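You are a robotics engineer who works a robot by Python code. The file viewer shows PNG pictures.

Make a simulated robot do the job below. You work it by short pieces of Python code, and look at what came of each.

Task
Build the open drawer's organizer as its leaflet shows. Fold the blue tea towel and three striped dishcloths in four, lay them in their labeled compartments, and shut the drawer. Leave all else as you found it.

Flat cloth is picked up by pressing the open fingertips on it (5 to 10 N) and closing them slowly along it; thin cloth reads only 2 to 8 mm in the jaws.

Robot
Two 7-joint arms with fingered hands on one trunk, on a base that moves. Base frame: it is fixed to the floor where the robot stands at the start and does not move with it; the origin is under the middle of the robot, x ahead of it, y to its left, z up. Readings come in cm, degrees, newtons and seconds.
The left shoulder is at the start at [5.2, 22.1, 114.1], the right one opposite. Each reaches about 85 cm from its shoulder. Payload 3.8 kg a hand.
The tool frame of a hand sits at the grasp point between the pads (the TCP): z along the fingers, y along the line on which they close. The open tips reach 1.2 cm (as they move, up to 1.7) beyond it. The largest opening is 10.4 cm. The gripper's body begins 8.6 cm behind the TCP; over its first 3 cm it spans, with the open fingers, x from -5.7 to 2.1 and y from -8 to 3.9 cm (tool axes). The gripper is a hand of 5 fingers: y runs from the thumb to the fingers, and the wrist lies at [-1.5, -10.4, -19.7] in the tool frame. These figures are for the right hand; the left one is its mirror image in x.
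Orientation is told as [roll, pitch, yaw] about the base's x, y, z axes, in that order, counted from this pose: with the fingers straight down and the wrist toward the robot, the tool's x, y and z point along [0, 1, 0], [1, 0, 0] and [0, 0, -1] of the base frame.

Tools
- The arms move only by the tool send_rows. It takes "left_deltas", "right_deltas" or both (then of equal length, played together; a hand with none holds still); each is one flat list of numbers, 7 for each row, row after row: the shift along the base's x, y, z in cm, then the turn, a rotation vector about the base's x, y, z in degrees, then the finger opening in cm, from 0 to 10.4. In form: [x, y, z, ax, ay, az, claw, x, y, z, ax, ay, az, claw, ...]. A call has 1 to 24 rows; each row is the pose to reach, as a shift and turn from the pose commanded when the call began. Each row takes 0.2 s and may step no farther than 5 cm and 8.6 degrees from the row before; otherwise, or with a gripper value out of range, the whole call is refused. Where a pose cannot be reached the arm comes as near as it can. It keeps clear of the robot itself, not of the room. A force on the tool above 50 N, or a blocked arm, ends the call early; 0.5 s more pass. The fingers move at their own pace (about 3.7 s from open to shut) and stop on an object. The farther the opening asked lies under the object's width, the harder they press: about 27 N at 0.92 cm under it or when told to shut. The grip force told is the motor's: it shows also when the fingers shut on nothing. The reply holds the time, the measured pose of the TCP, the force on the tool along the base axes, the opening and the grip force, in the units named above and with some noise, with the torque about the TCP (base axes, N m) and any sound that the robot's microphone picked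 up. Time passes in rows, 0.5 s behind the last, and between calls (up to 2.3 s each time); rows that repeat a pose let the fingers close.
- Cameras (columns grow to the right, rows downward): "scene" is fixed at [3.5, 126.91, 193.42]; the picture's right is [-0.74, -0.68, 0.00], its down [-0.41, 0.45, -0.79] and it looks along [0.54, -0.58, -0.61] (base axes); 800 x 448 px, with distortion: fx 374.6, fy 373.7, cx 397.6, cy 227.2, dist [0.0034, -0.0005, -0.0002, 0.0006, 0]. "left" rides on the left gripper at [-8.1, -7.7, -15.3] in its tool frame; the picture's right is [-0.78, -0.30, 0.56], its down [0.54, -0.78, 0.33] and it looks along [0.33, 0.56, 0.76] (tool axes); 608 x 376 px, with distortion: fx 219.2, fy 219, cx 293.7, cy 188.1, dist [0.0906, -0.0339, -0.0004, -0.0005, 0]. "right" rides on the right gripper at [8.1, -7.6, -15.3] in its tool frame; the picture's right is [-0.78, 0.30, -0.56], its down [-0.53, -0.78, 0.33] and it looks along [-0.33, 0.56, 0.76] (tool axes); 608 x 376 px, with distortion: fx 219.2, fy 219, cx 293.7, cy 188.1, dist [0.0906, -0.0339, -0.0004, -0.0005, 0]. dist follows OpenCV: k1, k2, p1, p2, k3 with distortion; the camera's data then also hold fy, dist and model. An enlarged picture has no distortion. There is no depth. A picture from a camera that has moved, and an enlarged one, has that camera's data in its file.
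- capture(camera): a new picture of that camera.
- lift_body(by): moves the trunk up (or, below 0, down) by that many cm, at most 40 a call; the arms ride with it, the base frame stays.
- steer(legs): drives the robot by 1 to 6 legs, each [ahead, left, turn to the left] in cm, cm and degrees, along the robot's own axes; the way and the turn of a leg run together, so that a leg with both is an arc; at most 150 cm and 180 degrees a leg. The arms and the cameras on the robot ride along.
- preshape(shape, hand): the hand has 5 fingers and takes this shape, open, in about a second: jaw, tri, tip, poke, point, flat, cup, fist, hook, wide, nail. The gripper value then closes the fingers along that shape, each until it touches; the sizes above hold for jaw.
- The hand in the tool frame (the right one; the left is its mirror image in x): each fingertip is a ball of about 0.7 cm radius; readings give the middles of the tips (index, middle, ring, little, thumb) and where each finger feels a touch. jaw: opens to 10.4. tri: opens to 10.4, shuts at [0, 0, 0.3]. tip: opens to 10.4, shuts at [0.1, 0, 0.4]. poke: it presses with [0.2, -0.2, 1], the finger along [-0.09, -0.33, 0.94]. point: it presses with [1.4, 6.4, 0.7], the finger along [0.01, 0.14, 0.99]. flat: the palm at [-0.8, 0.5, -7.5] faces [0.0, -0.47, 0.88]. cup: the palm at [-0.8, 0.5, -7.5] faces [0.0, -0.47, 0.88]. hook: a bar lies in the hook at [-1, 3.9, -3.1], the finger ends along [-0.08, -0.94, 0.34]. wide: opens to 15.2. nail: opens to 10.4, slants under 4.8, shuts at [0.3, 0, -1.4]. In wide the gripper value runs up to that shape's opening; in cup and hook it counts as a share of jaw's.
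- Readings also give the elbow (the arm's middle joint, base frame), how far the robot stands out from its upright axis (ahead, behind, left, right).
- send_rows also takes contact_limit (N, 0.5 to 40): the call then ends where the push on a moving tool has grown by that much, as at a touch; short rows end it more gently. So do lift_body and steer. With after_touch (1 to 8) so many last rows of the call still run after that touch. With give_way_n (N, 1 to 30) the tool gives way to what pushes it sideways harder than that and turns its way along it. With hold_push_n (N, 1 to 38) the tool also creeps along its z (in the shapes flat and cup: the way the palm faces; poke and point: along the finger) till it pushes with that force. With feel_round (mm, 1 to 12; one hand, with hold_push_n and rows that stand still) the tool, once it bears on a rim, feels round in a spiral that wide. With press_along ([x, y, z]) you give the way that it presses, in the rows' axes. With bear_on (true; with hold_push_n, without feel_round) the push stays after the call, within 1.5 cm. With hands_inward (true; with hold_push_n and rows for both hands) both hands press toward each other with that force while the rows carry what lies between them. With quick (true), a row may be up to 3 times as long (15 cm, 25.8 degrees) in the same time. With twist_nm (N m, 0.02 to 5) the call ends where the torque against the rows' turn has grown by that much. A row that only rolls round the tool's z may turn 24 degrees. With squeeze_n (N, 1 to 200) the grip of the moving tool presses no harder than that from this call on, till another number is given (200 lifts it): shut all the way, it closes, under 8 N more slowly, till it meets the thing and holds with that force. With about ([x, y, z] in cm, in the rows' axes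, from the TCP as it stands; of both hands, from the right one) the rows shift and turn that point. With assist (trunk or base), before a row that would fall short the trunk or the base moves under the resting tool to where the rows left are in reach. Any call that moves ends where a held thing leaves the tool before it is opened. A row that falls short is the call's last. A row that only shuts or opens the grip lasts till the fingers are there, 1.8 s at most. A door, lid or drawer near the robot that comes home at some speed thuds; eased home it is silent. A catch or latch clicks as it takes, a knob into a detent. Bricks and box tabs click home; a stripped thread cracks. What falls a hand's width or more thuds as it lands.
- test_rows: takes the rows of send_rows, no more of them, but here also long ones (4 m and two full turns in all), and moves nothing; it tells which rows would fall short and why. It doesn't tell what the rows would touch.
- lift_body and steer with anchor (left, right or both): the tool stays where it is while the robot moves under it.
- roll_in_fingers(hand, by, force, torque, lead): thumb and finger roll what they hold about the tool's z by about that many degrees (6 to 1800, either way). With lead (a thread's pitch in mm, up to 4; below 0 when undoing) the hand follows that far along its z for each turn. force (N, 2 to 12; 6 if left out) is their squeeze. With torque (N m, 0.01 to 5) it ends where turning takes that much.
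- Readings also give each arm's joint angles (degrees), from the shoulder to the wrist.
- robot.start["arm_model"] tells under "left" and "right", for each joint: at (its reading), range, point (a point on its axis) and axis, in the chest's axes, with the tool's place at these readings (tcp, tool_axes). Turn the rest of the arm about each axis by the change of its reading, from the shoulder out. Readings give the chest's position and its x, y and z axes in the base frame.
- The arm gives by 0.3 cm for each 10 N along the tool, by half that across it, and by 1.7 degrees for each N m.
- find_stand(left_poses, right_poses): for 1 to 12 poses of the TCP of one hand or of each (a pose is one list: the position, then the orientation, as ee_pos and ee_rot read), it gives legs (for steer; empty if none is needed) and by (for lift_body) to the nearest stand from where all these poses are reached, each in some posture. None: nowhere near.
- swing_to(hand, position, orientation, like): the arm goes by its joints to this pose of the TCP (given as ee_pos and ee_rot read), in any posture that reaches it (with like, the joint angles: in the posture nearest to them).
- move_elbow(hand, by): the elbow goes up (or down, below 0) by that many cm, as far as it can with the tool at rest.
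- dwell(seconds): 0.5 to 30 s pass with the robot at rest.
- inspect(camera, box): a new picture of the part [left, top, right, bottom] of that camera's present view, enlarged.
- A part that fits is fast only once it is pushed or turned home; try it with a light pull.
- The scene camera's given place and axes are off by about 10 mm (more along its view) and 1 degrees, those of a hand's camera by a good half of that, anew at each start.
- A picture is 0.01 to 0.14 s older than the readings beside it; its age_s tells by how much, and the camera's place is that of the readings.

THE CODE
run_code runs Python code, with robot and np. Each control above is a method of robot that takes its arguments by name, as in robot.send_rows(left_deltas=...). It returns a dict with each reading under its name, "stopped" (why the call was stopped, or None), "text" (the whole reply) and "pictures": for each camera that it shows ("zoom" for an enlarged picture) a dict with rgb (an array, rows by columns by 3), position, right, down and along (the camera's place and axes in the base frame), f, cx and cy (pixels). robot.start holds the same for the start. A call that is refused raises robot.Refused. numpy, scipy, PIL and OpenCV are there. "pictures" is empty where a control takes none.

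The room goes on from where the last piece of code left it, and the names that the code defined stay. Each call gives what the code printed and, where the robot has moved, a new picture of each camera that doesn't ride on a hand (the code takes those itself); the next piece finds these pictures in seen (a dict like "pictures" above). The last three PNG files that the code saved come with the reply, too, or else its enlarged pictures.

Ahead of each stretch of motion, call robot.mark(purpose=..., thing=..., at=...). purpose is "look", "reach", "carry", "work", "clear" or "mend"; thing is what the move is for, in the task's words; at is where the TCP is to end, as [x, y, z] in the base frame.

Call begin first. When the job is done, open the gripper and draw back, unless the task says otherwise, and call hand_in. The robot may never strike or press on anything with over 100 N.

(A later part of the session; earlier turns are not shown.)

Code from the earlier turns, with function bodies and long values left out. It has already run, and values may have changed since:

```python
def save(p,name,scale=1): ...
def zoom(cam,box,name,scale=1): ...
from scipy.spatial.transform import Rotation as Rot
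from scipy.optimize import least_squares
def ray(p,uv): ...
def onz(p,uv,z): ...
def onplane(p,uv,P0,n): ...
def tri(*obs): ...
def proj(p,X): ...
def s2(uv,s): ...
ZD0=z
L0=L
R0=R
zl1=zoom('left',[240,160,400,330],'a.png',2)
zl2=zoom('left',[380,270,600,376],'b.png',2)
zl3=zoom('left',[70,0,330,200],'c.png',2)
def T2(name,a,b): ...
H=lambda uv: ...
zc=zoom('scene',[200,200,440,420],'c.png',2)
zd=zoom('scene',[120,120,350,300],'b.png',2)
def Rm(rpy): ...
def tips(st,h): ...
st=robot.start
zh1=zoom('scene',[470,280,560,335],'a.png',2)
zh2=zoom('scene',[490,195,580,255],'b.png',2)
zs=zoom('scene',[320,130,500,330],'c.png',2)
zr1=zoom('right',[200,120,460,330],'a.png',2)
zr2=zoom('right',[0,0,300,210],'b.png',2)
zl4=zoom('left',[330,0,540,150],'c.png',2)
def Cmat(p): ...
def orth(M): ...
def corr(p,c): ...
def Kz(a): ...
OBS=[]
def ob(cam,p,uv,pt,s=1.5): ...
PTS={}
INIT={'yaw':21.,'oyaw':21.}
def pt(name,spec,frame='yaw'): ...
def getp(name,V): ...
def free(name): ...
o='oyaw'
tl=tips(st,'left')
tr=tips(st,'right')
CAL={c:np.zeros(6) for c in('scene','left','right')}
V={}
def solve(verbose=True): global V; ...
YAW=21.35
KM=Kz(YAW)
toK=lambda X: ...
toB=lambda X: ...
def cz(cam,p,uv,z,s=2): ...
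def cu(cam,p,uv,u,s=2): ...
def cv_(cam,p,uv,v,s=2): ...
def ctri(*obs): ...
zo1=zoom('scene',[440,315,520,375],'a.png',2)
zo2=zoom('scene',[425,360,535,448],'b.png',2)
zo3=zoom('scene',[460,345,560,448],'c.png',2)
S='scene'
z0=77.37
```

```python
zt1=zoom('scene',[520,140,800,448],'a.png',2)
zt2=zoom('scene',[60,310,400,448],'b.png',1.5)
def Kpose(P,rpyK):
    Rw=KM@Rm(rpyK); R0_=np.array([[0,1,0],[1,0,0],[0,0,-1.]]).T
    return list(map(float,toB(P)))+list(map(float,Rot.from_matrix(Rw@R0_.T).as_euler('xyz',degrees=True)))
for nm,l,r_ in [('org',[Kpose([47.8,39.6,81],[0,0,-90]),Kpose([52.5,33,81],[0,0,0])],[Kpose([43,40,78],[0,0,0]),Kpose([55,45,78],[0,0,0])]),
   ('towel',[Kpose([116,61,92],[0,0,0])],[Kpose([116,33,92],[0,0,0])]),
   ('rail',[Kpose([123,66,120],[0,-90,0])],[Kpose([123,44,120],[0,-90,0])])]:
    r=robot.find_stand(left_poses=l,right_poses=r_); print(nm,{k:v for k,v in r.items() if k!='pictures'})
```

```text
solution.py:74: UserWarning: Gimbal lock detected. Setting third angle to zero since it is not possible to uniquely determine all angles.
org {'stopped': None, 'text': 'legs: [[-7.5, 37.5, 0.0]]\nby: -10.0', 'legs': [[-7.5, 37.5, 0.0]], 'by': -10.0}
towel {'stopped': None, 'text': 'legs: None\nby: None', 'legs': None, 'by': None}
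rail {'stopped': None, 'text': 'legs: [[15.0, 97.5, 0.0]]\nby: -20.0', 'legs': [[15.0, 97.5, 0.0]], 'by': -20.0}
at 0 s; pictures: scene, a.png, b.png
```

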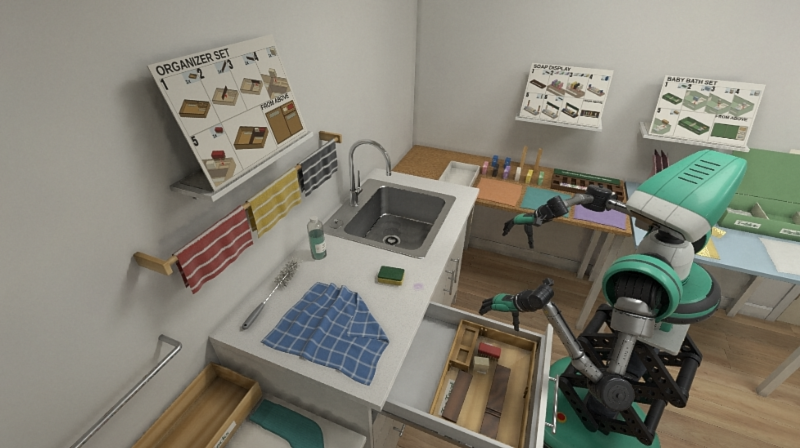

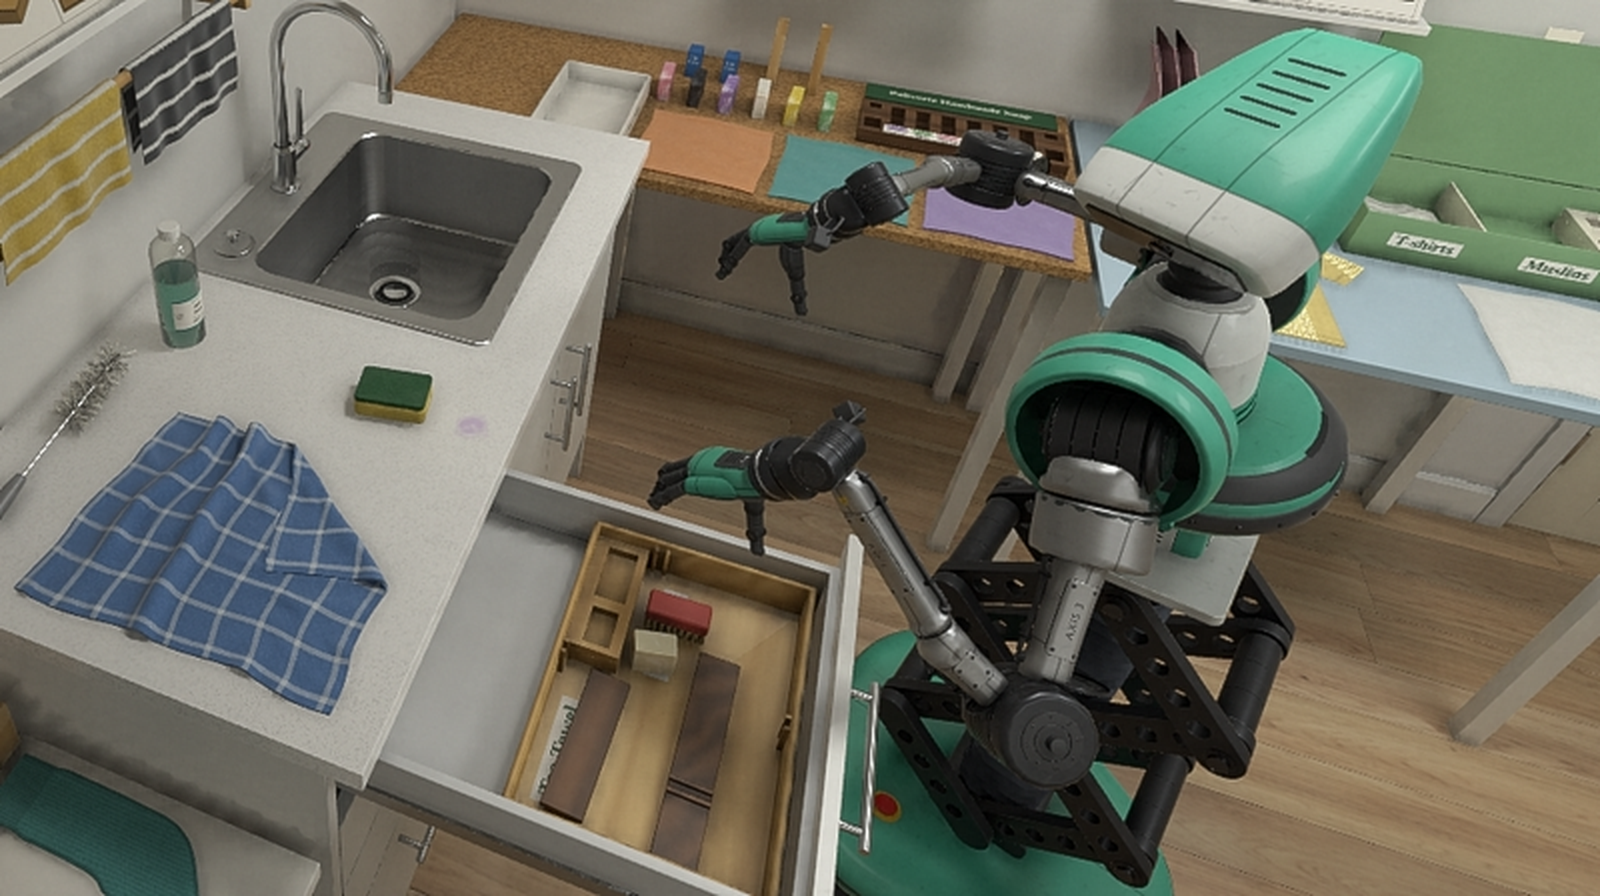

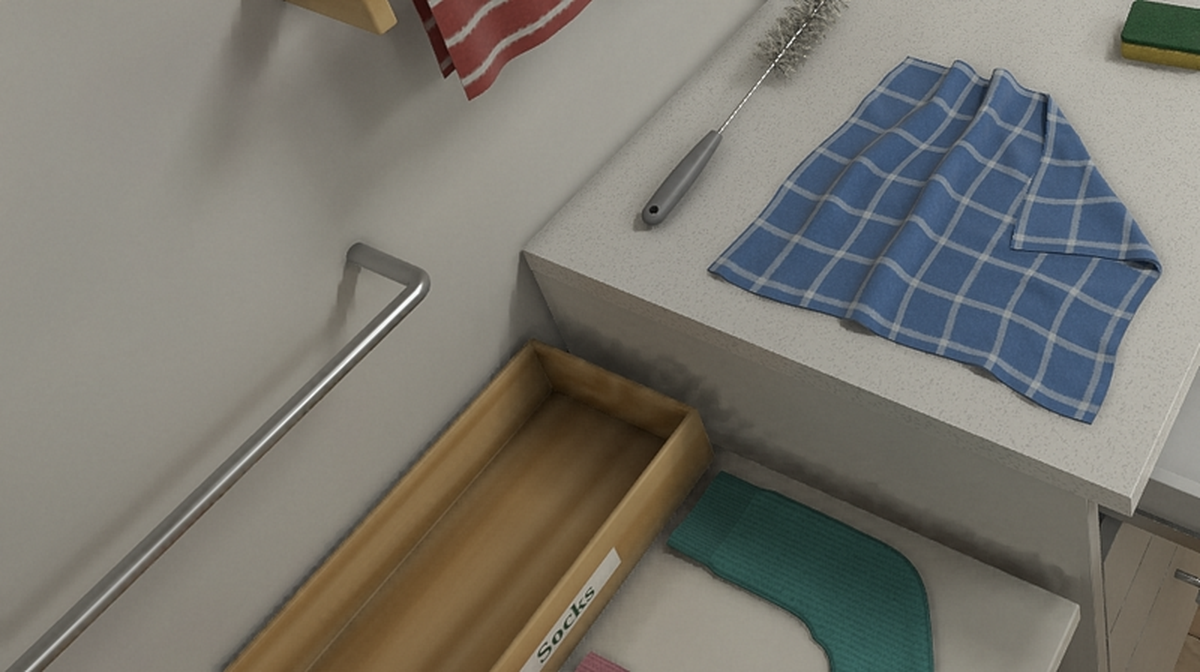

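```python
pc=corr(zt1,CAL['scene'])
def sym(uvl,uvr):
    f=lambda x:np.concatenate([proj(pc,[x[0],x[1],x[2]])[0]-H(uvl),proj(pc,[x[0],-x[1],x[2]])[0]-H(uvr)])
    s=least_squares(f,[0,10,60]); return s.x,s.fun
print(sym((1238,757),(1278,630)),sym((948,585),(1015,490)))
for uv in [(890,695),(1140,868),(945,580),(1110,610),(1005,835)]: print(uv,onplane(pc,H(uv),[0,12,0],[0,1,0]))
print('estop',onz(pc,H((888,806)),25))
AM=robot.start['arm_model']
def fk(h,q):
    m=AM[h]; R=np.eye(3); t=np.zeros(3); pts=[]
    for i in range(7):
        a=np.array(m['axis'][i]);a=a/np.linalg.norm(a); p=np.array(m['point'][i])
        pts.append(R@p+t)
        Ri=Rot.from_rotvec(a*np.radians(q[i]-m['at'][i])).as_matrix()
        t=t+R@(p-Ri@p); R=R@Ri
    return R@np.array(m['tcp'])+t, R@orth(np.array(m['tool_axes']).T), np.array(pts)
def chest(st): return np.array(st['chest position']), orth(np.array(st['chest axes']).T)
cp,cR=chest(st)
for h in('left','right'):
    p,R_,pts=fk(h,st[h+'_joint angles']); print(cp+cR@p,(cp+pts@cR.T)[[1,3,5]])
    p,R_,pts=fk(h,np.zeros(7)); print(p,R_,pts)
for dx in (30,40,45,50,55):
    r=robot.test_rows(left_deltas=[dx,-17,0,0,0,0,10]); print(dx,r['text'])
```

```text
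(array([-19.91,  11.52,  72.5 ]), array([-0.88, -0.31,  0.97,  0.34])) (array([13.39, 11.58, 73.14]), array([ 0.77,  0.5 , -0.84, -0.55]))
(890, 695) [14.2  12.   47.37]
(1140, 868) [-19.73  12.    45.77]
(945, 580) [14.12 12.   74.13]
(1110, 610) [-2.53 12.   83.76]
(1005, 835) [-6.14 12.   34.96]
estop [ 7.99 12.82 25.  ]
[35.48 39.75 92.51] [[  5.21  22.11 114.13]
 [ -0.68  39.82  91.48]
 [ 24.9   41.35 112.16]]
[  0.45  20.61 -84.01] [[ 0.   0.8 -0.6]
 [ 1.   0.   0. ]
 [ 0.  -0.6 -0.8]] [[  3.97  15.2    0.02]
 [  3.97  22.1    0.03]
 [  3.97  22.1   -8.73]
 [  6.93  22.1  -29.17]
 [  3.98  22.1  -39.67]
 [  3.98  22.11 -61.97]
 [  3.98  22.11 -67.48]]
[ 48.86   8.12 101.46] [[  5.21 -22.11 114.13]
 [ 34.37 -24.96 112.23]
 [ 38.38   6.49 121.15]]
[  0.46 -20.61 -84.03] [[-0.   0.8 -0.6]
 [ 1.   0.   0. ]
 [ 0.  -0.6 -0.8]] [[  3.97 -15.22   0.02]
 [  3.97 -22.12   0.02]
 [  3.98 -22.12  -8.75]
 [  6.94 -22.12 -29.19]
 [  3.98 -22.11 -39.69]
 [  3.99 -22.1  -61.99]
 [  3.98 -22.11 -67.49]]
30 every row is in reach
left fingertips at the last pose, as now bent (base frame): [[71.3, 22.2, 92.3], [71.4, 23.9, 92.2], [71.5, 25.6, 92.6], [71.2, 27.1, 94.5], [59.6, 22.8, 92.3]]
40 every row is in reach
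left fingertips at the last pose, as now bent (base frame): [[81.3, 22.2, 92.3], [81.4, 23.9, 92.2], [81.5, 25.6, 92.6], [81.2, 27.1, 94.5], [69.6, 22.8, 92.3]]
45 left hand would fall short: row 1 (row 1: the arm is stretched; short by 2.7 cm and 0.0 degrees; the last pose is in reach with the trunk moved by -10.0 cm; with assist the robot looks for a place from which the rows are in reach)
left fingertips at the last pose, as now bent (base frame): [[86.3, 22.2, 92.3], [86.4, 23.9, 92.2], [86.5, 25.6, 92.6], [86.2, 27.1, 94.5], [74.6, 22.8, 92.3]]
50 left hand would fall short: row 1 (row 1: the arm is stretched; short by 8.0 cm and 0.0 degrees; no clear posture reaches the last pose from here; it does with the base 10.0 cm ahead and 0.0 to the left and the trunk moved by -15.0; with assist the robot looks for a place from which the rows are in reach)
left fingertips at the last pose, as now bent (base frame): [[91.3, 22.2, 92.3], [91.4, 23.9, 92.2], [91.5, 25.6, 92.6], [91.2, 27.1, 94.5], [79.6, 22.8, 92.3]]
55 left hand would fall short: row 1 (row 1: the arm is stretched; short by 13.3 cm and 0.0 degrees; no clear posture reaches the last pose from here; it does with the base 20.0 cm ahead and 0.0 to the left; with assist the robot looks for a place from which the rows are in reach)
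left fingertips at the last pose, as now bent (base frame): [[96.3, 22.2, 92.3], [96.4, 23.9, 92.2], [96.5, 25.6, 92.6], [96.2, 27.1, 94.5], [84.6, 22.8, 92.3]]
at 0 s; pictures: scene
```

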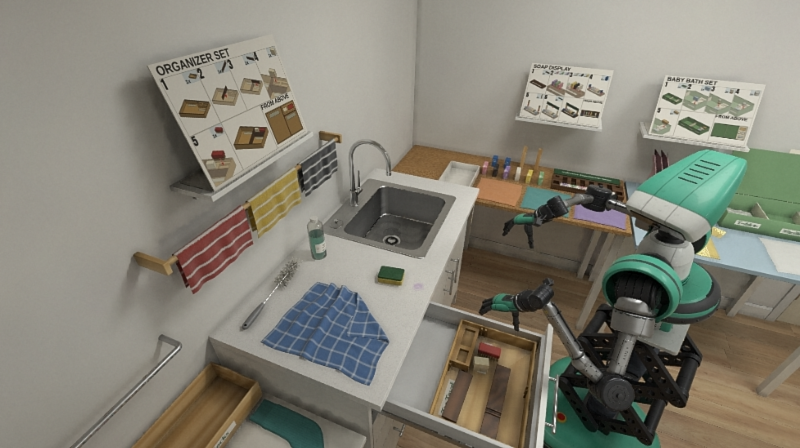

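```python
import warnings; warnings.filterwarnings('ignore')
from scipy.spatial.transform import Slerp
R00=np.array([[0,1,0],[1,0,0],[0,0,-1.]]).T
ST=dict(robot.start)
def upd(r):
    for k,v in r.items():
        if k not in('pictures',): ST[k]=v
    return r
def RK(roll=0,pitch=0,yaw=0): return Rm([roll,pitch,yaw])      # tool axes in kitchen frame
def rot(ax,deg): 
    ax=np.array(ax,float); return Rot.from_rotvec(ax/np.linalg.norm(ax)*np.radians(deg)).as_matrix()
def cur(h): return toK(ST[h+'_ee_pos']), KM.T@Rm(ST[h+'_ee_rot'])
def rpy(R): return Rot.from_matrix(R@R00.T).as_euler('xyz',degrees=True)
def tipsK(h):
    p,R=cur(h); return p+np.array(ST[h+'_fingertips'])@R.T
OP={'left':10.4,'right':10.4}
def show(r=None,hands=('left','right')):
    if r is not None:
        print('t',r.get('time'),'stopped:',r.get('stopped'))
        known=('time','left_','right_','trunk travel','robot x','stands out','chest')
        ex=[l for l in r['text'].split('\n') if not l.startswith(known) or 'touch' in l]
        if ex: print(' | '.join(ex))
    for h in hands:
        p,R=cur(h)
        print(h,p,'rpy',rpy(R).round(1),'F',toK(ST[h+'_force']).round(1),'T',toK(ST[h+'_wrist_torque']).round(2),'open',ST[h+'_opening'],'grip',ST[h+'_gripper_force'],'elb',toK(ST[h+'_elbow']).round(0),'q',np.round(ST[h+'_joint angles']).astype(int).tolist())
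def baseK():
    b=ST['robot x, y, heading']; return toK([b[0],b[1],0])[:2], b[2]-YAW
def dense(h,wps,v,w,start=None):
    p,R=cur(h) if start is None else start[:2]
    o=OP[h] if start is None else start[2]
    P=[p];Rs=[R];O=[o];T=[0]
    for wp in wps:
        p2=P[-1] if wp[0] is None else np.array(wp[0],float); R2=Rs[-1] if wp[1] is None else wp[1]
        o2=O[-1] if len(wp)<3 or wp[2] is None else wp[2]
        vv=wp[3] if len(wp)>3 else v
        c=max(np.linalg.norm(p2-P[-1])/vv,np.degrees(Rot.from_matrix(R2@Rs[-1].T).magnitude())/w,1e-3)
        P.append(p2);Rs.append(R2);O.append(o2);T.append(T[-1]+c)
    return np.array(T),np.array(P),Rot.from_matrix(np.array(Rs)),np.array(O)
def plan(left=None,right=None,v=4.2,w=7.6,sm=2.0,n=None,hold=0,start={}):
    D={h:dense(h,x,v,w,start.get(h)) for h,x in(('left',left),('right',right)) if x}
    Tm=max(d[0][-1] for d in D.values())
    N=int(np.ceil(Tm+sm-1e-6)) if n is None else n
    N=max(N,1); sm=min(sm,N*0.5); Tm=N-sm; out={}
    for h,(T,P,Rs,O) in D.items():
        T=T*Tm/T[-1]; sl=Slerp(T,Rs); rows=[]
        for k in range(1,N+1):
            ts=np.clip(k-np.linspace(0,sm,9),0,T[-1])
            rows.append((np.stack([np.interp(ts,T,P[:,i]) for i in range(3)],1).mean(0),sl(ts).mean().as_matrix(),float(np.interp(min(k,T[-1]),T,O))))
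        rows+= [rows[-1]]*hold
        out[h]=rows
    return out
def deltas(rows,p0,R0_):
    f=[]
    for p,R,o in rows:
        f+=list(toB(p-p0))+list(toB(np.degrees(Rot.from_matrix(R@R0_.T).as_rotvec())))+[float(np.clip(o,0,15.2))]
    return [round(float(x),3) for x in f]
def test(pl):
    N=len(next(iter(pl.values()))); idx=np.unique(np.linspace(0,N-1,min(N,24)).round().astype(int))
    r=robot.test_rows(**{h+'_deltas':deltas([rows[i] for i in idx],*cur(h)) for h,rows in pl.items()})
    print(N,'rows:',' | '.join(l for l in r['text'].split('\n') if 'fingertips at' not in l)); return 'every row is in reach' in r['text']
def run(pl,quiet=False,**kw):
    N=len(next(iter(pl.values()))); k=int(np.ceil(N/24)); b=np.linspace(0,N,k+1).round().astype(int)
    base={h:cur(h) for h in pl}
    for i in range(k):
        r=upd(robot.send_rows(**{h+'_deltas':deltas(rows[b[i]:b[i+1]],*base[h]) for h,rows in pl.items()},**kw))
        for h,rows in pl.items(): OP[h]=rows[b[i+1]-1][2]; base[h]=rows[b[i+1]-1][:2]
        if r['stopped']: break
    if not quiet: show(r,tuple(pl))
    return r
def go(left=None,right=None,v=4.2,w=7.6,sm=2.0,n=None,hold=0,check=True,**kw):
    pl=plan(left,right,v,w,sm,n,hold)
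    if check and not test(pl): raise Exception('not in reach')
    return run(pl,**kw)
def rel(left=None,right=None,**kw):
    # rows of [du,dv,dz,(ru,rv,rz),open] in kitchen axes from the commanded pose
    a={}
    for h,rows in(('left',left),('right',right)):
        if rows is None: continue
        f=[]
        for x in rows:
            x=list(x)
            if len(x)==4: x=x[:3]+[0,0,0]+x[3:]
            f+=list(toB(x[:3]))+list(toB(x[3:6]))+[x[6]]
        a[h+'_deltas']=[round(float(y),3) for y in f]; OP[h]=f[-1]
    r=upd(robot.send_rows(**a,**kw)); show(r,tuple(k[:-7] for k in a)); return r
def mark(purpose,thing,at): robot.mark(purpose=purpose,thing=thing,at=[round(float(x),1) for x in toB(at)])
def leg(uv,head):
    b,h=baseK(); th=head-h; D=np.array(uv,float)-b
    d=Kz(-(h+th/2))[:2,:2]@D/np.sinc(np.radians(th/2)/np.pi)
    return [round(float(d[0]),1),round(float(d[1]),1),round(float(th),1)]
# own IK
def ik(h,p,R,q0,ch):
    cp,cR=ch; pt_=cR.T@(p-cp); Rt=cR.T@R; rg=np.array(AM[h]['range'])
    def f(q):
        a,B,_=fk(h,q); return np.concatenate([a-pt_,20*Rot.from_matrix(B@Rt.T).as_rotvec(),0.002*(q-q0)])
    s=least_squares(f,np.clip(q0,rg[:,0]+.1,rg[:,1]-.1),bounds=(rg[:,0],rg[:,1]))
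    return s.x,np.linalg.norm(s.fun[:6]),cp+cR@fk(h,s.x)[2][3]
def chestK(uv=None,head=None):
    cp,cR=chest(ST); cp=toK(cp); cR=KM.T@cR
    if uv is None: return cp,cR
    b,h=baseK(); M=Kz(head-h); return np.array([*uv,0])+M@(cp-np.array([*b,0])),M@cR
def chain(h,poses,ch,q0=None,steps=4):
    q=np.array(ST[h+'_joint angles'] if q0 is None else q0,float)
    a,B,_=fk(h,q); p0=ch[0]+ch[1]@a; R0_=ch[1]@B
    for p,R in poses:
        sl=Slerp([0,1],Rot.from_matrix([R0_,R])); em=0
        for t in np.linspace(0,1,steps+1)[1:]:
            q,e,el=ik(h,p0+(np.array(p)-p0)*t,sl(t).as_matrix(),q,ch); em=max(em,e)
        print(h,np.array(p),q.round(0),'err',round(em,2),'elbow',el.round(0)); p0=np.array(p,float);R0_=R
    return q
ch=chestK((2,42),0)
chain('right',[((43.3,41,78),RK()),((43.3,38,97),RK(0,40,0)),((55,45,78),RK()),((50,35.5,82),RK(0,0,13)),((57,34.8,84),RK(0,0,90)),((49,28.5,80),RK(0,0,90)),((57,26.8,82),RK())],ch)
chain('left',[((43.3,46,97),RK(0,-50,0)),((47.8,39.6,81),RK(0,0,-90)),((43.3,46,97),RK(0,-50,0)),((52.5,33,81),RK())],ch)
print(leg((2,42),0))
```

```text
right [43.3 41.  78. ] [  72.   32.  -95.  120. -157.   86.  -87.] err 0.0 elbow [ 31.   7. 102.]
right [43.3 38.  97. ] [  86.   29.  -68.  100.  -95.  108. -111.] err 0.0 elbow [ 34.   8. 110.]
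right [55 45 78] [  75.   19.  -90.   93. -149.   75.  -98.] err 0.0 elbow [ 33.  13. 103.]
right [50.  35.5 82. ] [  78.   45.  -90.  118. -144.   68. -111.] err 0.0 elbow [ 28.   1. 106.]
right [57.  34.8 84. ] [ 126.   27. -147.  105. -106.    1. -172.] err 8.56 elbow [ 32.   8. 124.]
right [49.  28.5 80. ] [ 122.   42. -147.  116. -118.    9. -172.] err 8.16 elbow [ 29.   1. 121.]
right [57.  26.8 82. ] [ 112.   43. -127.  107. -132.   50.  -94.] err 3.5 elbow [ 30.   2. 118.]
left [43.3 46.  97. ] [ -8.  11. -46. 144. -62. -55.  44.] err 7.39 elbow [ 1. 67. 86.]
left [47.8 39.6 81. ] [ 48.  21. -48.  95.  68. -78. -41.] err 0.02 elbow [27. 73. 94.]
left [43.3 46.  97. ] [-15.   4. -43. 144. -64. -47.  39.] err 0.02 elbow [-3. 64. 86.]
left [52.5 33.  81. ] [ 23. -23. -32.  91. -31. -83.  29.] err 0.0 elbow [16. 51. 89.]
[-5.9, 42.0, 21.2]
at 0 s; pictures: none, as the robot has not moved
```

```python
mark('reach','long divider',[48,49,101])
r=upd(robot.steer(legs=[leg((-1,41),0)])); show(r); print(baseK(),ST['chest position'],ST['stands out'])
r=upd(robot.preshape(shape='tri',hand='right')); print(ST['right_fingertips'])
r=upd(robot.preshape(shape='tri',hand='left')); print(ST['left_fingertips']); print(r['text'])
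R1=robot.capture(camera='right')['pictures']['right']; save(R1,'a.png',2)
L1=robot.capture(camera='left')['pictures']['left']; save(L1,'b.png',2)
```

```text
t 3.5 stopped: None
left [35.01 80.5  92.41] rpy [-0.1 -0.4 -1.1] F [-0.1 -0.4 -0.2] T [ 0.06 -0.03  0.05] open 10.38 grip 0.1 elb [-1. 81. 92.] q [-11, 33, 44, 139, 54, -94, 1]
right [ 47.93  48.62 101.42] rpy [ 0.4 -0.1 -0.9] F [-0.1  0.1 -0.1] T [ 0.01 -0.01 -0.01] open 10.38 grip 0.1 elb [ 33.  16. 112.] q [93, 11, -74, 100, -130, 101, -101]
(array([-0.8 , 41.41]), -0.8500000000000014) [-14.77, 38.44, 114.67] [57.0, 38.0, 47.0, 34.0]
[[0.85, 5.81, 0.26], [-0.86, 5.85, 0.39], [-2.53, -0.81, -4.89], [-3.65, -0.92, -5.53], [0.02, -5.94, 0.16]]
[[-0.84, 5.79, 0.3], [0.91, 5.98, 0.38], [2.58, -0.74, -4.91], [3.64, -0.94, -5.58], [-0.03, -6.0, 0.27]]
time: 5.3
left_ee_pos: [3.34, 87.67, 92.44]
left_ee_rot: [-0.1, -0.4, 20.2]
left_force: [0.0, -0.1, 0.1]
left_wrist_torque: [0.02, 0.0, 0.01]
left_opening: 10.2
left_gripper_force: 0.1
left_shape: tri
left_fingertips: [[-0.84, 5.79, 0.3], [0.91, 5.98, 0.38], [2.58, -0.74, -4.91], [3.64, -0.94, -5.58], [-0.03, -6.0, 0.27]]
left_joint angles: [-11.4, 33.2, 44.3, 138.6, 53.6, -94.5, 1.2]
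left_elbow: [-30.61, 74.99, 91.51]
right_ee_pos: [26.95, 62.66, 101.4]
right_ee_rot: [0.4, -0.1, 20.5]
right_force: [0.1, 0.1, 0.0]
right_wrist_torque: [0.01, 0.01, -0.01]
right_opening: 10.23
right_gripper_force: 0.0
right_shape: tri
right_fingertips: [[0.85, 5.81, 0.26], [-0.86, 5.85, 0.39], [-2.42, -0.72, -5.49], [-3.59, -0.87, -6.11], [0.02, -5.94, 0.16]]
right_joint angles: [93.1, 11.1, -73.6, 100.3, -130.5, 101.3, -101.0]
right_elbow: [25.01, 26.62, 112.21]
trunk travel left (down, up): [-22.0, 23.7]
robot x, y, heading: [-15.81, 38.27, 20.5]
stands out: [57.0, 38.0, 46.0, 34.0]
chest position: [-14.76, 38.37, 114.69]
chest axes: [[0.9261, 0.3473, -0.1474], [-0.3511, 0.9363, -0.0001], [0.138, 0.0518, 0.9891]]
at 5 s; pictures: scene, a.png, b.png
```

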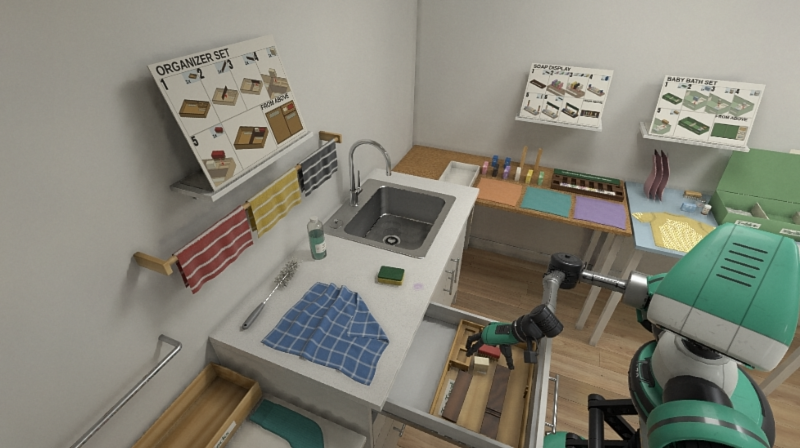

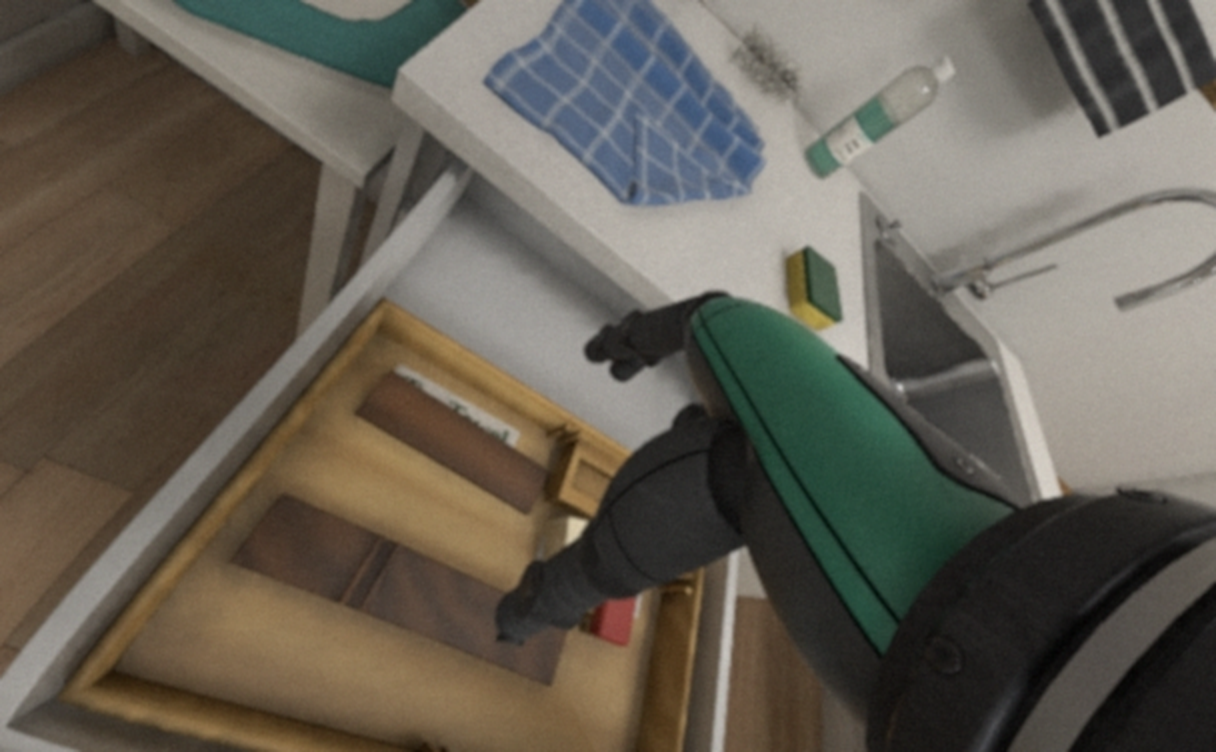

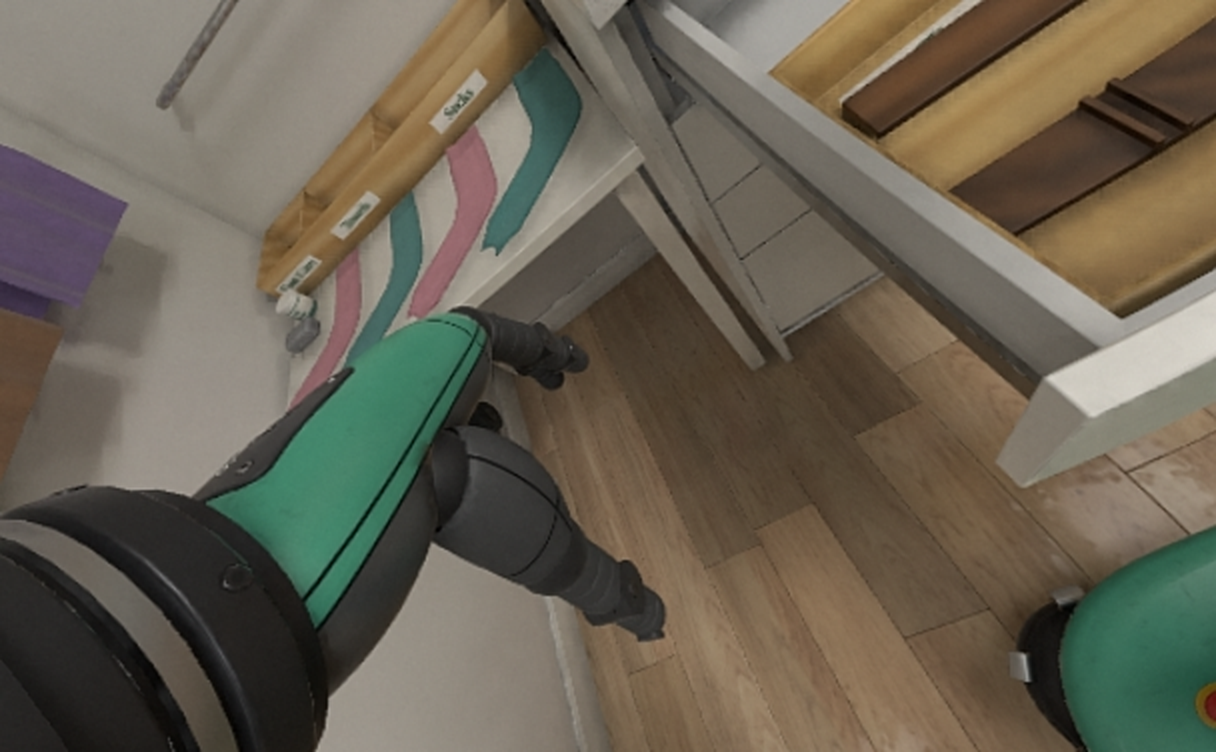

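```python
zr3=zoom('right',[90,140,330,300],'a.png',2)
zr4=zoom('right',[190,240,390,376],'b.png',2)
zl5=zoom('left',[370,0,608,170],'c.png',2)
def pk(cam,p,X,s=2): return (proj(corr(p,CAL[cam]),toB(np.array(X,float)))+.5)*s-.5
print(pk('right',zr3,[[56.83,39,77.97],[52.18,39.24,77.97],[58.02,56.43,77.97],[53.37,56.65,77.97],[46.1,57.07,77.97],[41.42,57.08,77.97]]))
print(pk('right',zr4,[[45.41,31.85,77.97],[40.78,31.95,77.97]]))
print(pk('left',zl5,[[58.02,56.43,77.97],[53.37,56.65,77.97],[45.93,50.16,78.47],[41.26,50.28,78.47]]))
```

```text
[[902.15 451.77]
 [858.45 554.68]
 [533.39 210.19]
 [457.1  310.7 ]
 [310.32 499.72]
 [203.58 653.1 ]]
[[589.9  402.3 ]
 [539.66 571.29]]
[[280.49 262.72]
 [356.67 320.96]
 [755.69 259.06]
 [919.1  337.23]]
at 5 s; pictures: a.png, b.png, c.png
```

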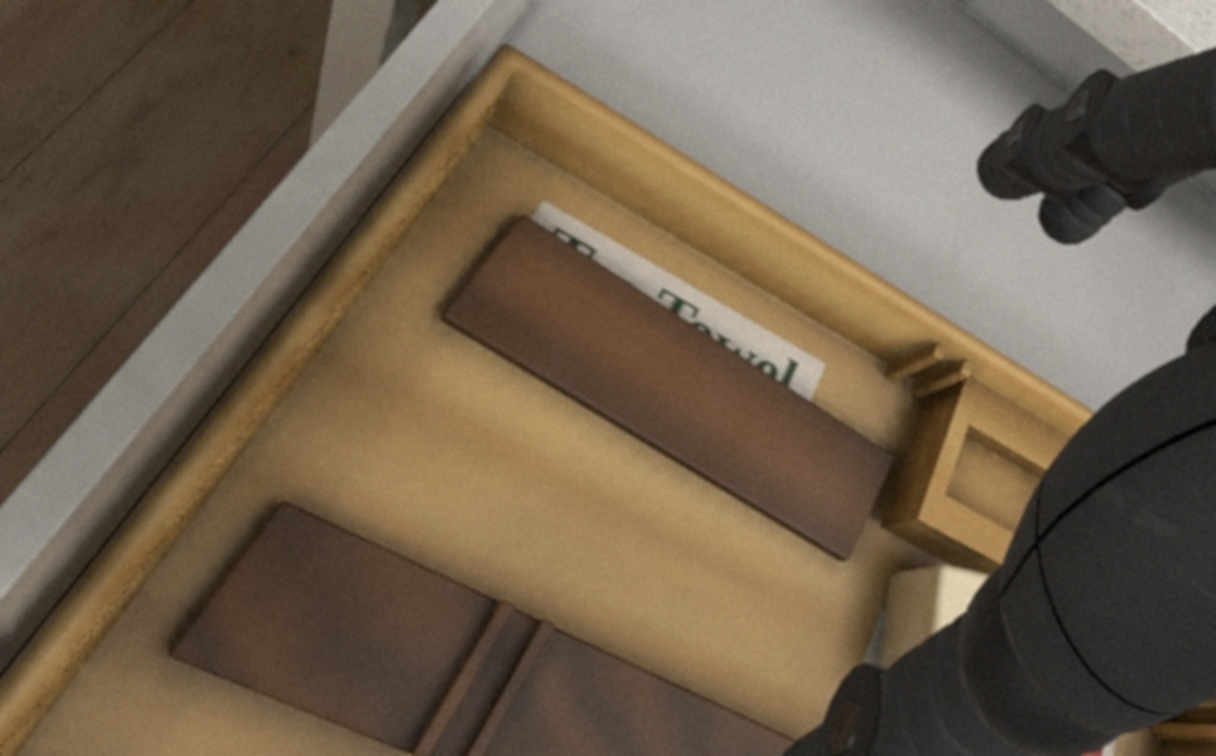

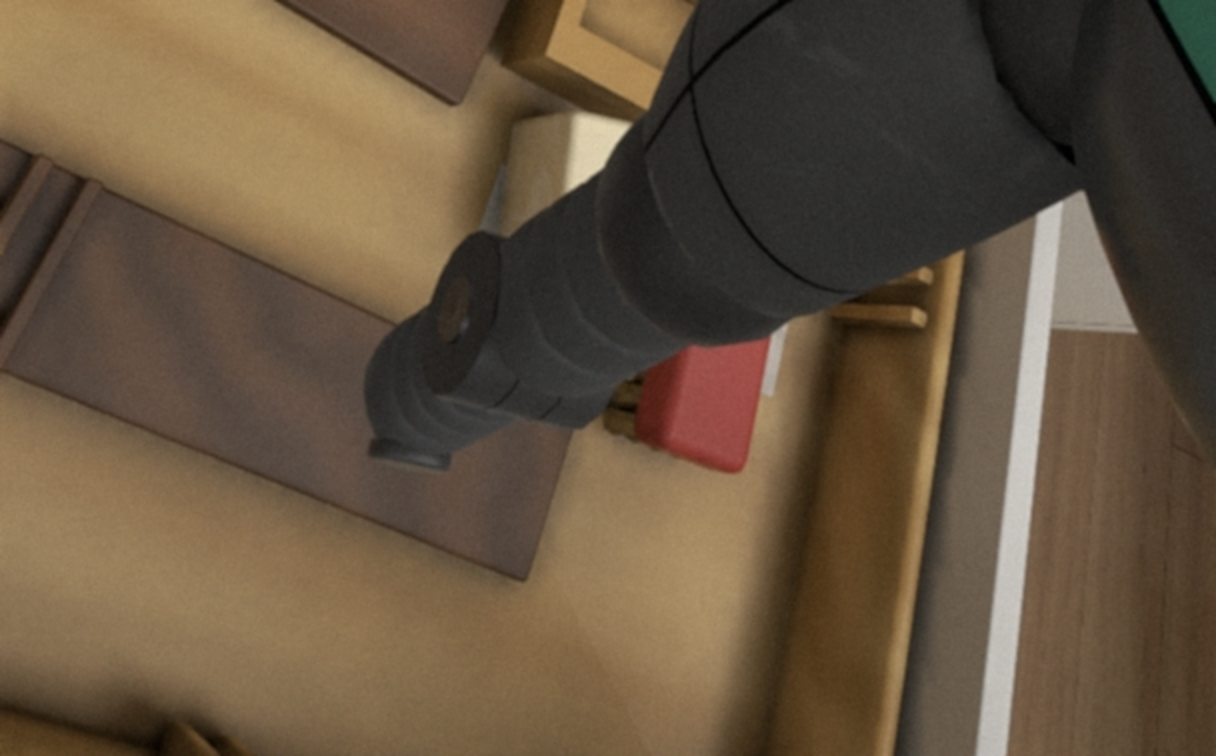

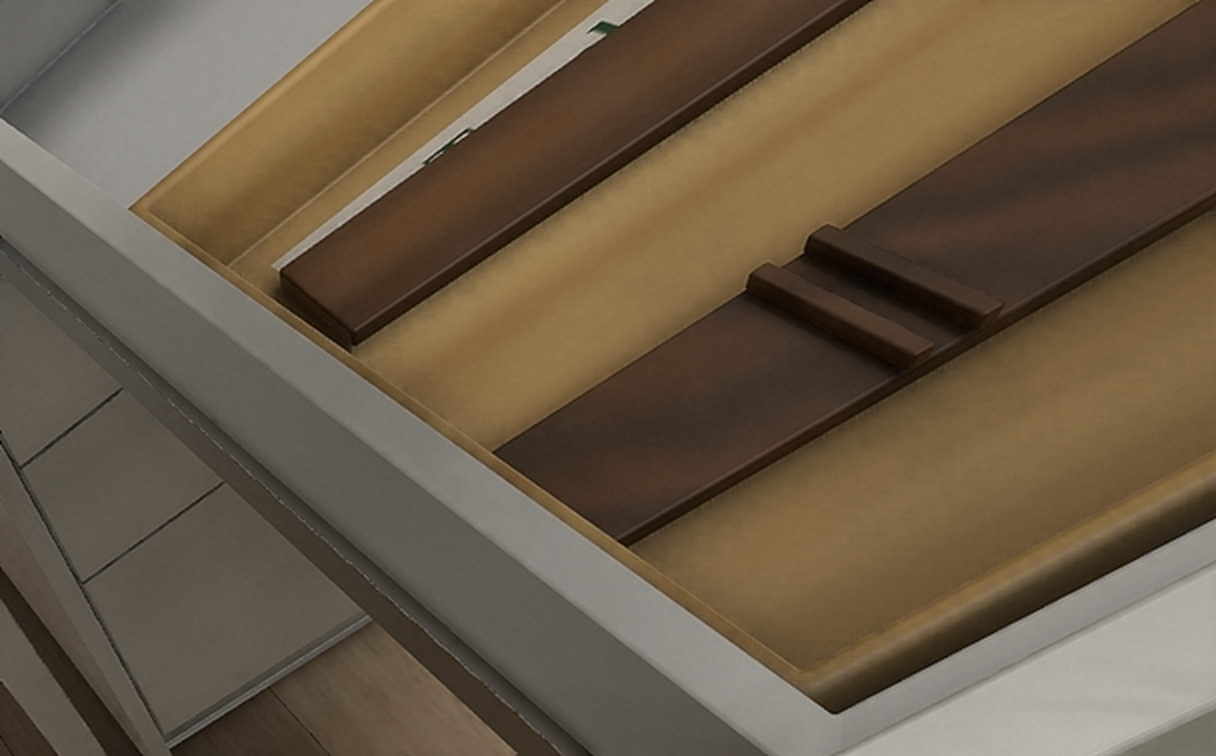

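```python
def flat(n,z,init): pt(n,(n+'u',n+'v',z),'oyaw'); INIT[n+'u'],INIT[n+'v']=init
INIT.update(zd=78,zrib=81.8,zlr=78.5)
flat('sFR','zd',(56.8,39));ob(S,zo2,(594,101),'sFR');ob('right',zr3,(893,456),'sFR')
flat('sNR','zd',(52.2,39));ob(S,zo2,(729,155),'sNR');ob('right',zr3,(849,557),'sNR');ob('left',zl1,(392,657),'sNR')
flat('sFL','zd',(58,56.4));ob(S,zo2,(410,567),'sFL');ob('right',zr3,(523,216),'sFL');ob('left',zl5,(280,270),'sFL')
flat('sNL','zd',(53.4,56.6));ob(S,zo2,(558,633),'sNL');ob('right',zr3,(443,315),'sNL');ob('left',zl5,(355,329),'sNL')
flat('gFR','zd',(45.4,31.9));ob(S,zo2,(974,41),'gFR')
flat('gNR','zd',(40.8,31.9));ob(S,zo2,(1112,90),'gNR');ob('right',zr4,(526,578),'gNR');ob('left',L0,(714,696),'gNR',1)
flat('gFL','zd',(46,57));ob('right',zr3,(281,502),'gFL')
flat('gNL','zd',(41.4,57));ob('right',zr3,(172,651),'gNL')
ob('right',zr3,(543,202),'tFL');ob('right',zr3,(825,362),'tFR');ob('right',zr4,(773,395),'lNR')
pt('oFL',('ouf','ovl','ozt'),o);INIT['ovl']=60;ob('right',zr3,(506,44),'oFL',2)
pt('oFLi',('oufi','ovli','oz0'),o);INIT.update(oufi=60.6,ovli=59.4);ob('right',zr3,(487,124),'oFLi',2)
pt('oNLi',('ouni','ovli','ozt'),o);ob('right',R1,(90,683),'oNLi',2)
pt('bNL',('bu0','bv1','pz'),o);INIT.update(bu0=54.2,bv1=38.2);ob(S,zo1,(633,766),'bNL');ob('right',zr3,(918,517),'bNL');ob('right',zr4,(545,54),'bNL')
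pt('bNLb',('bu0','bv1','oz0'),o);ob(S,zo1,(615,842),'bNLb');ob('right',zr4,(502,62),'bNLb',2)
pt('qFL',('qu1','qv1','pz'),o);pt('qNL',('qu0','qv1','pz'),o);pt('qNR',('qu0','qv0','pz'),o);pt('qFR',('qu1','qv0','pz'),o);INIT.update(qu0=55.5,qu1=58.7,qv0=32.2,qv1=37.4)
for n,uv in zip(('qFR','qNR','qNL','qFL'),[(501,491),(634,536),(582,716),(445,669)]): ob(S,zo1,uv,n,1.5)
ob('right',zr3,(970,424),'qFL');ob('right',zr3,(945,494),'qNL')
for n,uv in zip(('pFR','pNR','pNL','pFL'),[(584,194),(735,241),(663,488),(507,436)]): ob(S,zo1,uv,n,1.5)
flat('rF1','zrib',(60.3,40.3));ob(S,zo1,(348,717),'rF1');ob('right',zr3,(939,352),'rF1')
flat('rF2','zrib',(60.3,39));ob(S,zo1,(366,666),'rF2');ob('right',zr3,(966,369),'rF2')
flat('rN1','zrib',(35.2,40.4));ob(S,zo2,(1275,306),'rN1');flat('rN2','zrib',(35.2,39));ob(S,zo2,(1281,267),'rN2')
flat('rR1','zrib',(53.3,22));ob(S,zo1,(829,201),'rR1');ob('right',zr4,(924,276),'rR1');ob('left',zl1,(641,227),'rR1')
flat('rR2','zrib',(51.8,22));ob(S,zo1,(887,221),'rR2');ob('right',zr4,(918,317),'rR2');ob('left',zl1,(673,256),'rR2')
ob('right',R1,(398,70),'C1',1.5)
solve()
print('soap',ctri((S,zo1,(700,722)),('right',zr4,(574,112))),ctri((S,zo1,(692,820)),('right',zr4,(513,122))))
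print('brush',ctri((S,zo1,(1108,502)),('left',zl1,(735,555)),('right',zr4,(740,468))))
```

```text
{'scene': array([ 1.31, -0.71, -1.13,  0.75,  0.2 ,  0.42]), 'left': array([ 0.25,  0.14, -0.33, -0.46, -0.42, -0.67]), 'right': array([ 0.04,  0.07, -0.7 ,  0.52, -0.13,  0.23])}
{'bu0': 54.26, 'bv1': 37.99, 'dj2v': -22.76, 'du': 77.74, 'duni': 33.13, 'dvri': 19.89, 'dz': 73.23, 'dz3': 15.68, 'dzt': 84.37, 'flu': 77.63, 'flv': -61.2, 'gFLu': 46.09, 'gFLv': 57.37, 'gFRu': 45.46, 'gFRv': 31.65, 'gNLu': 41.54, 'gNLv': 57.44, 'gNRu': 40.85, 'gNRv': 31.76, 'h1v': -18.11, 'h1v_': 15.08, 'h2v': -27.43, 'hu': 73.83, 'hzb': 52.71, 'hzt': 69.38, 'lu0': 48.34, 'lu1': 51.34, 'lv0': 23.77, 'ouf': 61.41, 'oufi': 60.84, 'oun': 34.11, 'ouni': 34.89, 'ovl': 59.83, 'ovli': 59.15, 'ovr': 20.6, 'ovri': 21.31, 'oyaw': 21.71, 'oz0': 77.23, 'ozt': 82.12, 'pu0': 55.31, 'pu1': 59.12, 'pv0': 22.61, 'pv1': 30.4, 'pz': 80.25, 'qu0': 55.63, 'qu1': 58.85, 'qv0': 31.98, 'qv1': 37.17, 'rF1u': 60.44, 'rF1v': 40.06, 'rF2u': 60.42, 'rF2v': 38.63, 'rN1u': 35.25, 'rN1v': 40.14, 'rN2u': 35.22, 'rN2v': 38.73, 'rR1u': 53.33, 'rR1v': 21.57, 'rR2u': 51.88, 'rR2v': 21.6, 'sFLu': 58.14, 'sFLv': 56.3, 'sFRu': 56.93, 'sFRv': 38.83, 'sNLu': 53.48, 'sNLv': 56.57, 'sNRu': 52.34, 'sNRv': 39.05, 'stu': 79.49, 'stv': 19.41, 'tu1': 59.29, 'tv0': 43.0, 'tv1': 55.99, 'ub': 135.13, 'uf': 73.43, 'vl': 67.34, 'vr': -62.19, 'yaw': 21.63, 'zc': 90.93, 'zd': 77.79, 'zrib': 81.44}
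[('left', 'C2', [-0.4, 1.3]), ('scene', 'C4', [-3.4, -0.4]), ('left', 'dj3', [-0.1, -2.0]), ('left', 'tFL', [-0.2, -1.6]), ('left', 'tl4', [-0.2, -3.7])]
soap (array([52.84, 36.55, 80.06]), [0.04, 0.04]) (array([52.52, 37.1 , 77.17]), [0.04, 0.04])
brush (array([45.25, 27.03, 80.15]), [0.03, 0.07, 0.06])
at 5 s; pictures: none, as the robot has not moved
```

```python
YAW=21.7; KM=Kz(YAW)
def trial(left=None,right=None):
    a={}
    for h,w_ in(('left',left),('right',right)):
        if w_: a[h+'_deltas']=deltas([(np.array(x[0],float),x[1],x[2] if len(x)>2 else 5) for x in w_],*cur(h))
    r=robot.test_rows(**a); print(' | '.join(l for l in r['text'].split('\n') if 'fingertips at' not in l))
def hoB(pA,RA,sep,dy=-1.6,dz=0.75,back=0):
    # receiving pose of the left hand from the giving pose of the right
    RB=np.stack([RA[:,0],-RA[:,2],RA[:,1]],1)
    return np.array(pA)+RA@np.array([sep,dy-back,dz]),RB
ch=chestK()
for th,pA,yw in[(45,(52,38,97),0),(50,(54,38,96),0),(45,(52,40,96),-15),(55,(54,40,94),0)]:
    RA=RK(0,th,yw); pB,RB=hoB(pA,RA,6.5); print(th,pA,yw,rpy(RB))
    chain('right',[((43.35,39.5,78.3),RK()),(pA,RA)],ch)
    chain('left',[(pB,RB),((48.5,39.4,81.2),RK(0,0,-90))],ch)
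    pB0,_=hoB(pA,RA,6.5,back=5)
    trial(left=[((42,65,98),RK(0,-25,0),3),(pB0,RB,3),(pB,RB,3)],right=[((43.35,39.5,78.3),RK(),4.6),(pA,RA,4.6),(pA,RA,4.6)])
```

```text
45 (52, 38, 97) 0 [  0. -45.   0.]
right [43.35 39.5  78.3 ] [  73.   31.  -93.  115. -154.   83.  -91.] err 0.0 elbow [ 27.   6. 102.]
right [52 38 97] [  93.    9.  -70.   56. -100.  108. -135.] err 0.0 elbow [ 33.  16. 112.]
left [50.34 44.5  97.6 ] [ -0. -13. -30. 131. -43. -49.  18.] err 3.1 elbow [ 3. 55. 86.]
left [48.5 39.4 81.2] [ 41.   9. -30.  88.  55. -90. -51.] err 0.0 elbow [23. 66. 91.]
left hand would fall short: row 1, 2, 3 (row 1: joint 4 at its end (1 is at the shoulder); short by 13.4 cm and 18.0 degrees; another posture of the arm reaches the last pose; with assist the robot looks for a place from which the rows are in reach)
50 (54, 38, 96) 0 [  0. -40.   0.]
right [43.35 39.5  78.3 ] [  73.   31.  -93.  115. -154.   83.  -91.] err 0.0 elbow [ 27.   6. 102.]
right [54 38 96] [  95.   -1.  -71.   34. -101.  109. -147.] err 0.0 elbow [ 33.  22. 113.]
left [52.4  44.5  96.74] [ 14.  -1. -32. 127. -36. -64.  28.] err 1.73 elbow [10. 61. 85.]
left [48.5 39.4 81.2] [ 44.  13. -35.  88.  60. -86. -49.] err 0.0 elbow [24. 68. 92.]
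left hand would fall short: row 1, 2, 3 (row 1: joint 4 at its end (1 is at the shoulder); short by 13.4 cm and 18.0 degrees; another posture of the arm reaches the last pose; with assist the robot looks for a place from which the rows are in reach)
45 (52, 40, 96) -15 [  0. -45. -15.]
right [43.35 39.5  78.3 ] [  73.   31.  -93.  115. -154.   83.  -91.] err 0.0 elbow [ 27.   6. 102.]
right [52 40 96] [  90.    9.  -68.   59. -101.  107. -119.] err 0.0 elbow [ 33.  16. 111.]
left [52.08 46.71 96.6 ] [  5.  -1. -18. 132.  -5. -47.   3.] err 1.46 elbow [ 6. 62. 85.]
left [48.5 39.4 81.2] [ 43.  11. -33.  88.  58. -88. -50.] err 0.0 elbow [23. 67. 92.]
left hand would fall short: row 1, 2, 3 (row 1: joint 4 at its end (1 is at the shoulder); short by 13.4 cm and 18.0 degrees; another posture of the arm reaches the last pose; with assist the robot looks for a place from which the rows are in reach)
55 (54, 40, 94) 0 [  0. -35.   0.]
right [43.35 39.5  78.3 ] [  73.   31.  -93.  115. -154.   83.  -91.] err 0.0 elbow [ 27.   6. 102.]
right [54 40 94] [  96.  -14.  -71.   11. -102.  107. -156.] err 0.71 elbow [ 32.  28. 114.]
left [52.47 46.5  94.88] [ 16.   4. -30. 128. -28. -69.  29.] err 1.04 elbow [11. 64. 86.]
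left [48.5 39.4 81.2] [ 45.  14. -36.  88.  61. -85. -48.] err 0.0 elbow [24. 68. 92.]
left hand would fall short: row 1, 2, 3 (row 1: joint 4 at its end (1 is at the shoulder); short by 13.4 cm and 18.0 degrees; another posture of the arm reaches the last pose; with assist the robot looks for a place from which the rows are in reach) | right hand would fall short: row 2, 3 (row 2: the arm is stretched; short by 0.7 cm and 2.0 degrees; the last pose is in reach with the trunk moved by -5.0 cm; with assist the robot looks for a place from which the rows are in reach)
at 5 s; pictures: scene
```

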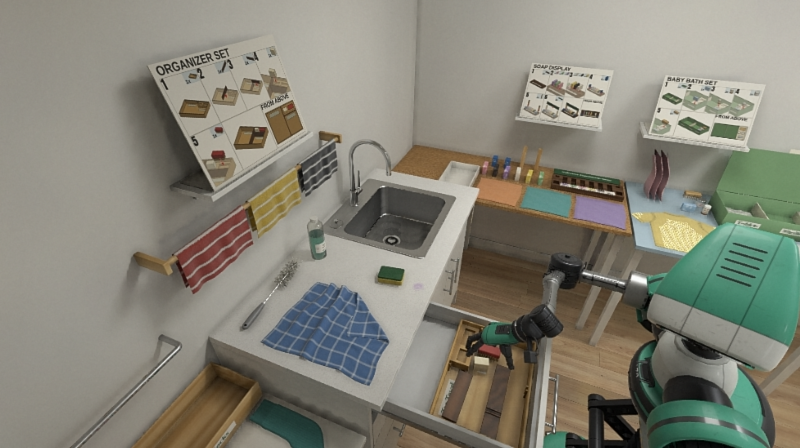

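```python
RA=RK(0,45,-25); pA=np.array([50,39,96.]); pB,RB=hoB(pA,RA,6.5); pB0,_=hoB(pA,RA,6.5,back=4)
Rg=RK(0,0,-1.45)
wl=[((47,77,97),RK(0,-10,-15),3.5),((52,64,101),RK(0,-30,-25),3.5)]
wr=[((44,40.5,90),Rg,6.4),((43.35,39.5,81.5),Rg,6.4)]
trial(left=wl+[(pB0,RB,3),(pB,RB,3)],right=[wr[1],((43.35,39.5,90),Rg,4.6),(pA,RA,4.6),(pA,RA,4.6)])
mark('reach','long divider',[43.35,39.5,78.3])
r=go(left=wl,right=wr,v=3.2,hold=1)
print(tipsK('right'),ST['right_fingertips'])
za=zoom('scene',[455,345,545,448],'a.png',1.5)
zb=zoom('right',[130,110,450,376],'b.png',2)
```

```text
every row is in reach
12 rows: every row is in reach
t 8.6 stopped: None
left joints allow a turn about the tool's z of: [200.0, -110.0] | right joints allow a turn about the tool's z of: [290.0, -60.0]
left [ 52.    63.93 101.  ] rpy [  0.1 -29.9 -25.2] F [-0.2  0.2 -0.4] T [-0.04 -0.02  0.04] open 3.51 grip 0.0 elb [12. 81. 92.] q [17, 37, 10, 129, 53, -67, -2]
right [43.4  39.53 81.54] rpy [-0.1 -0.1 -1.6] F [-0.   0.2  0.2] T [-0.01  0.02 -0.01] open 6.42 grip 0.1 elb [ 28.   6. 104.] q [76, 31, -92, 118, -150, 87, -90]
[[47.32 40.35 81.15]
 [47.24 38.55 81.16]
 [42.61 37.14 87.03]
 [42.51 35.86 87.72]
 [39.33 39.61 81.2 ]] [[0.93, 3.89, 0.4], [-0.88, 3.86, 0.39], [-2.42, -0.72, -5.49], [-3.71, -0.78, -6.17], [-0.04, -4.07, 0.33]]
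at 9 s; pictures: scene, a.png, b.png
```

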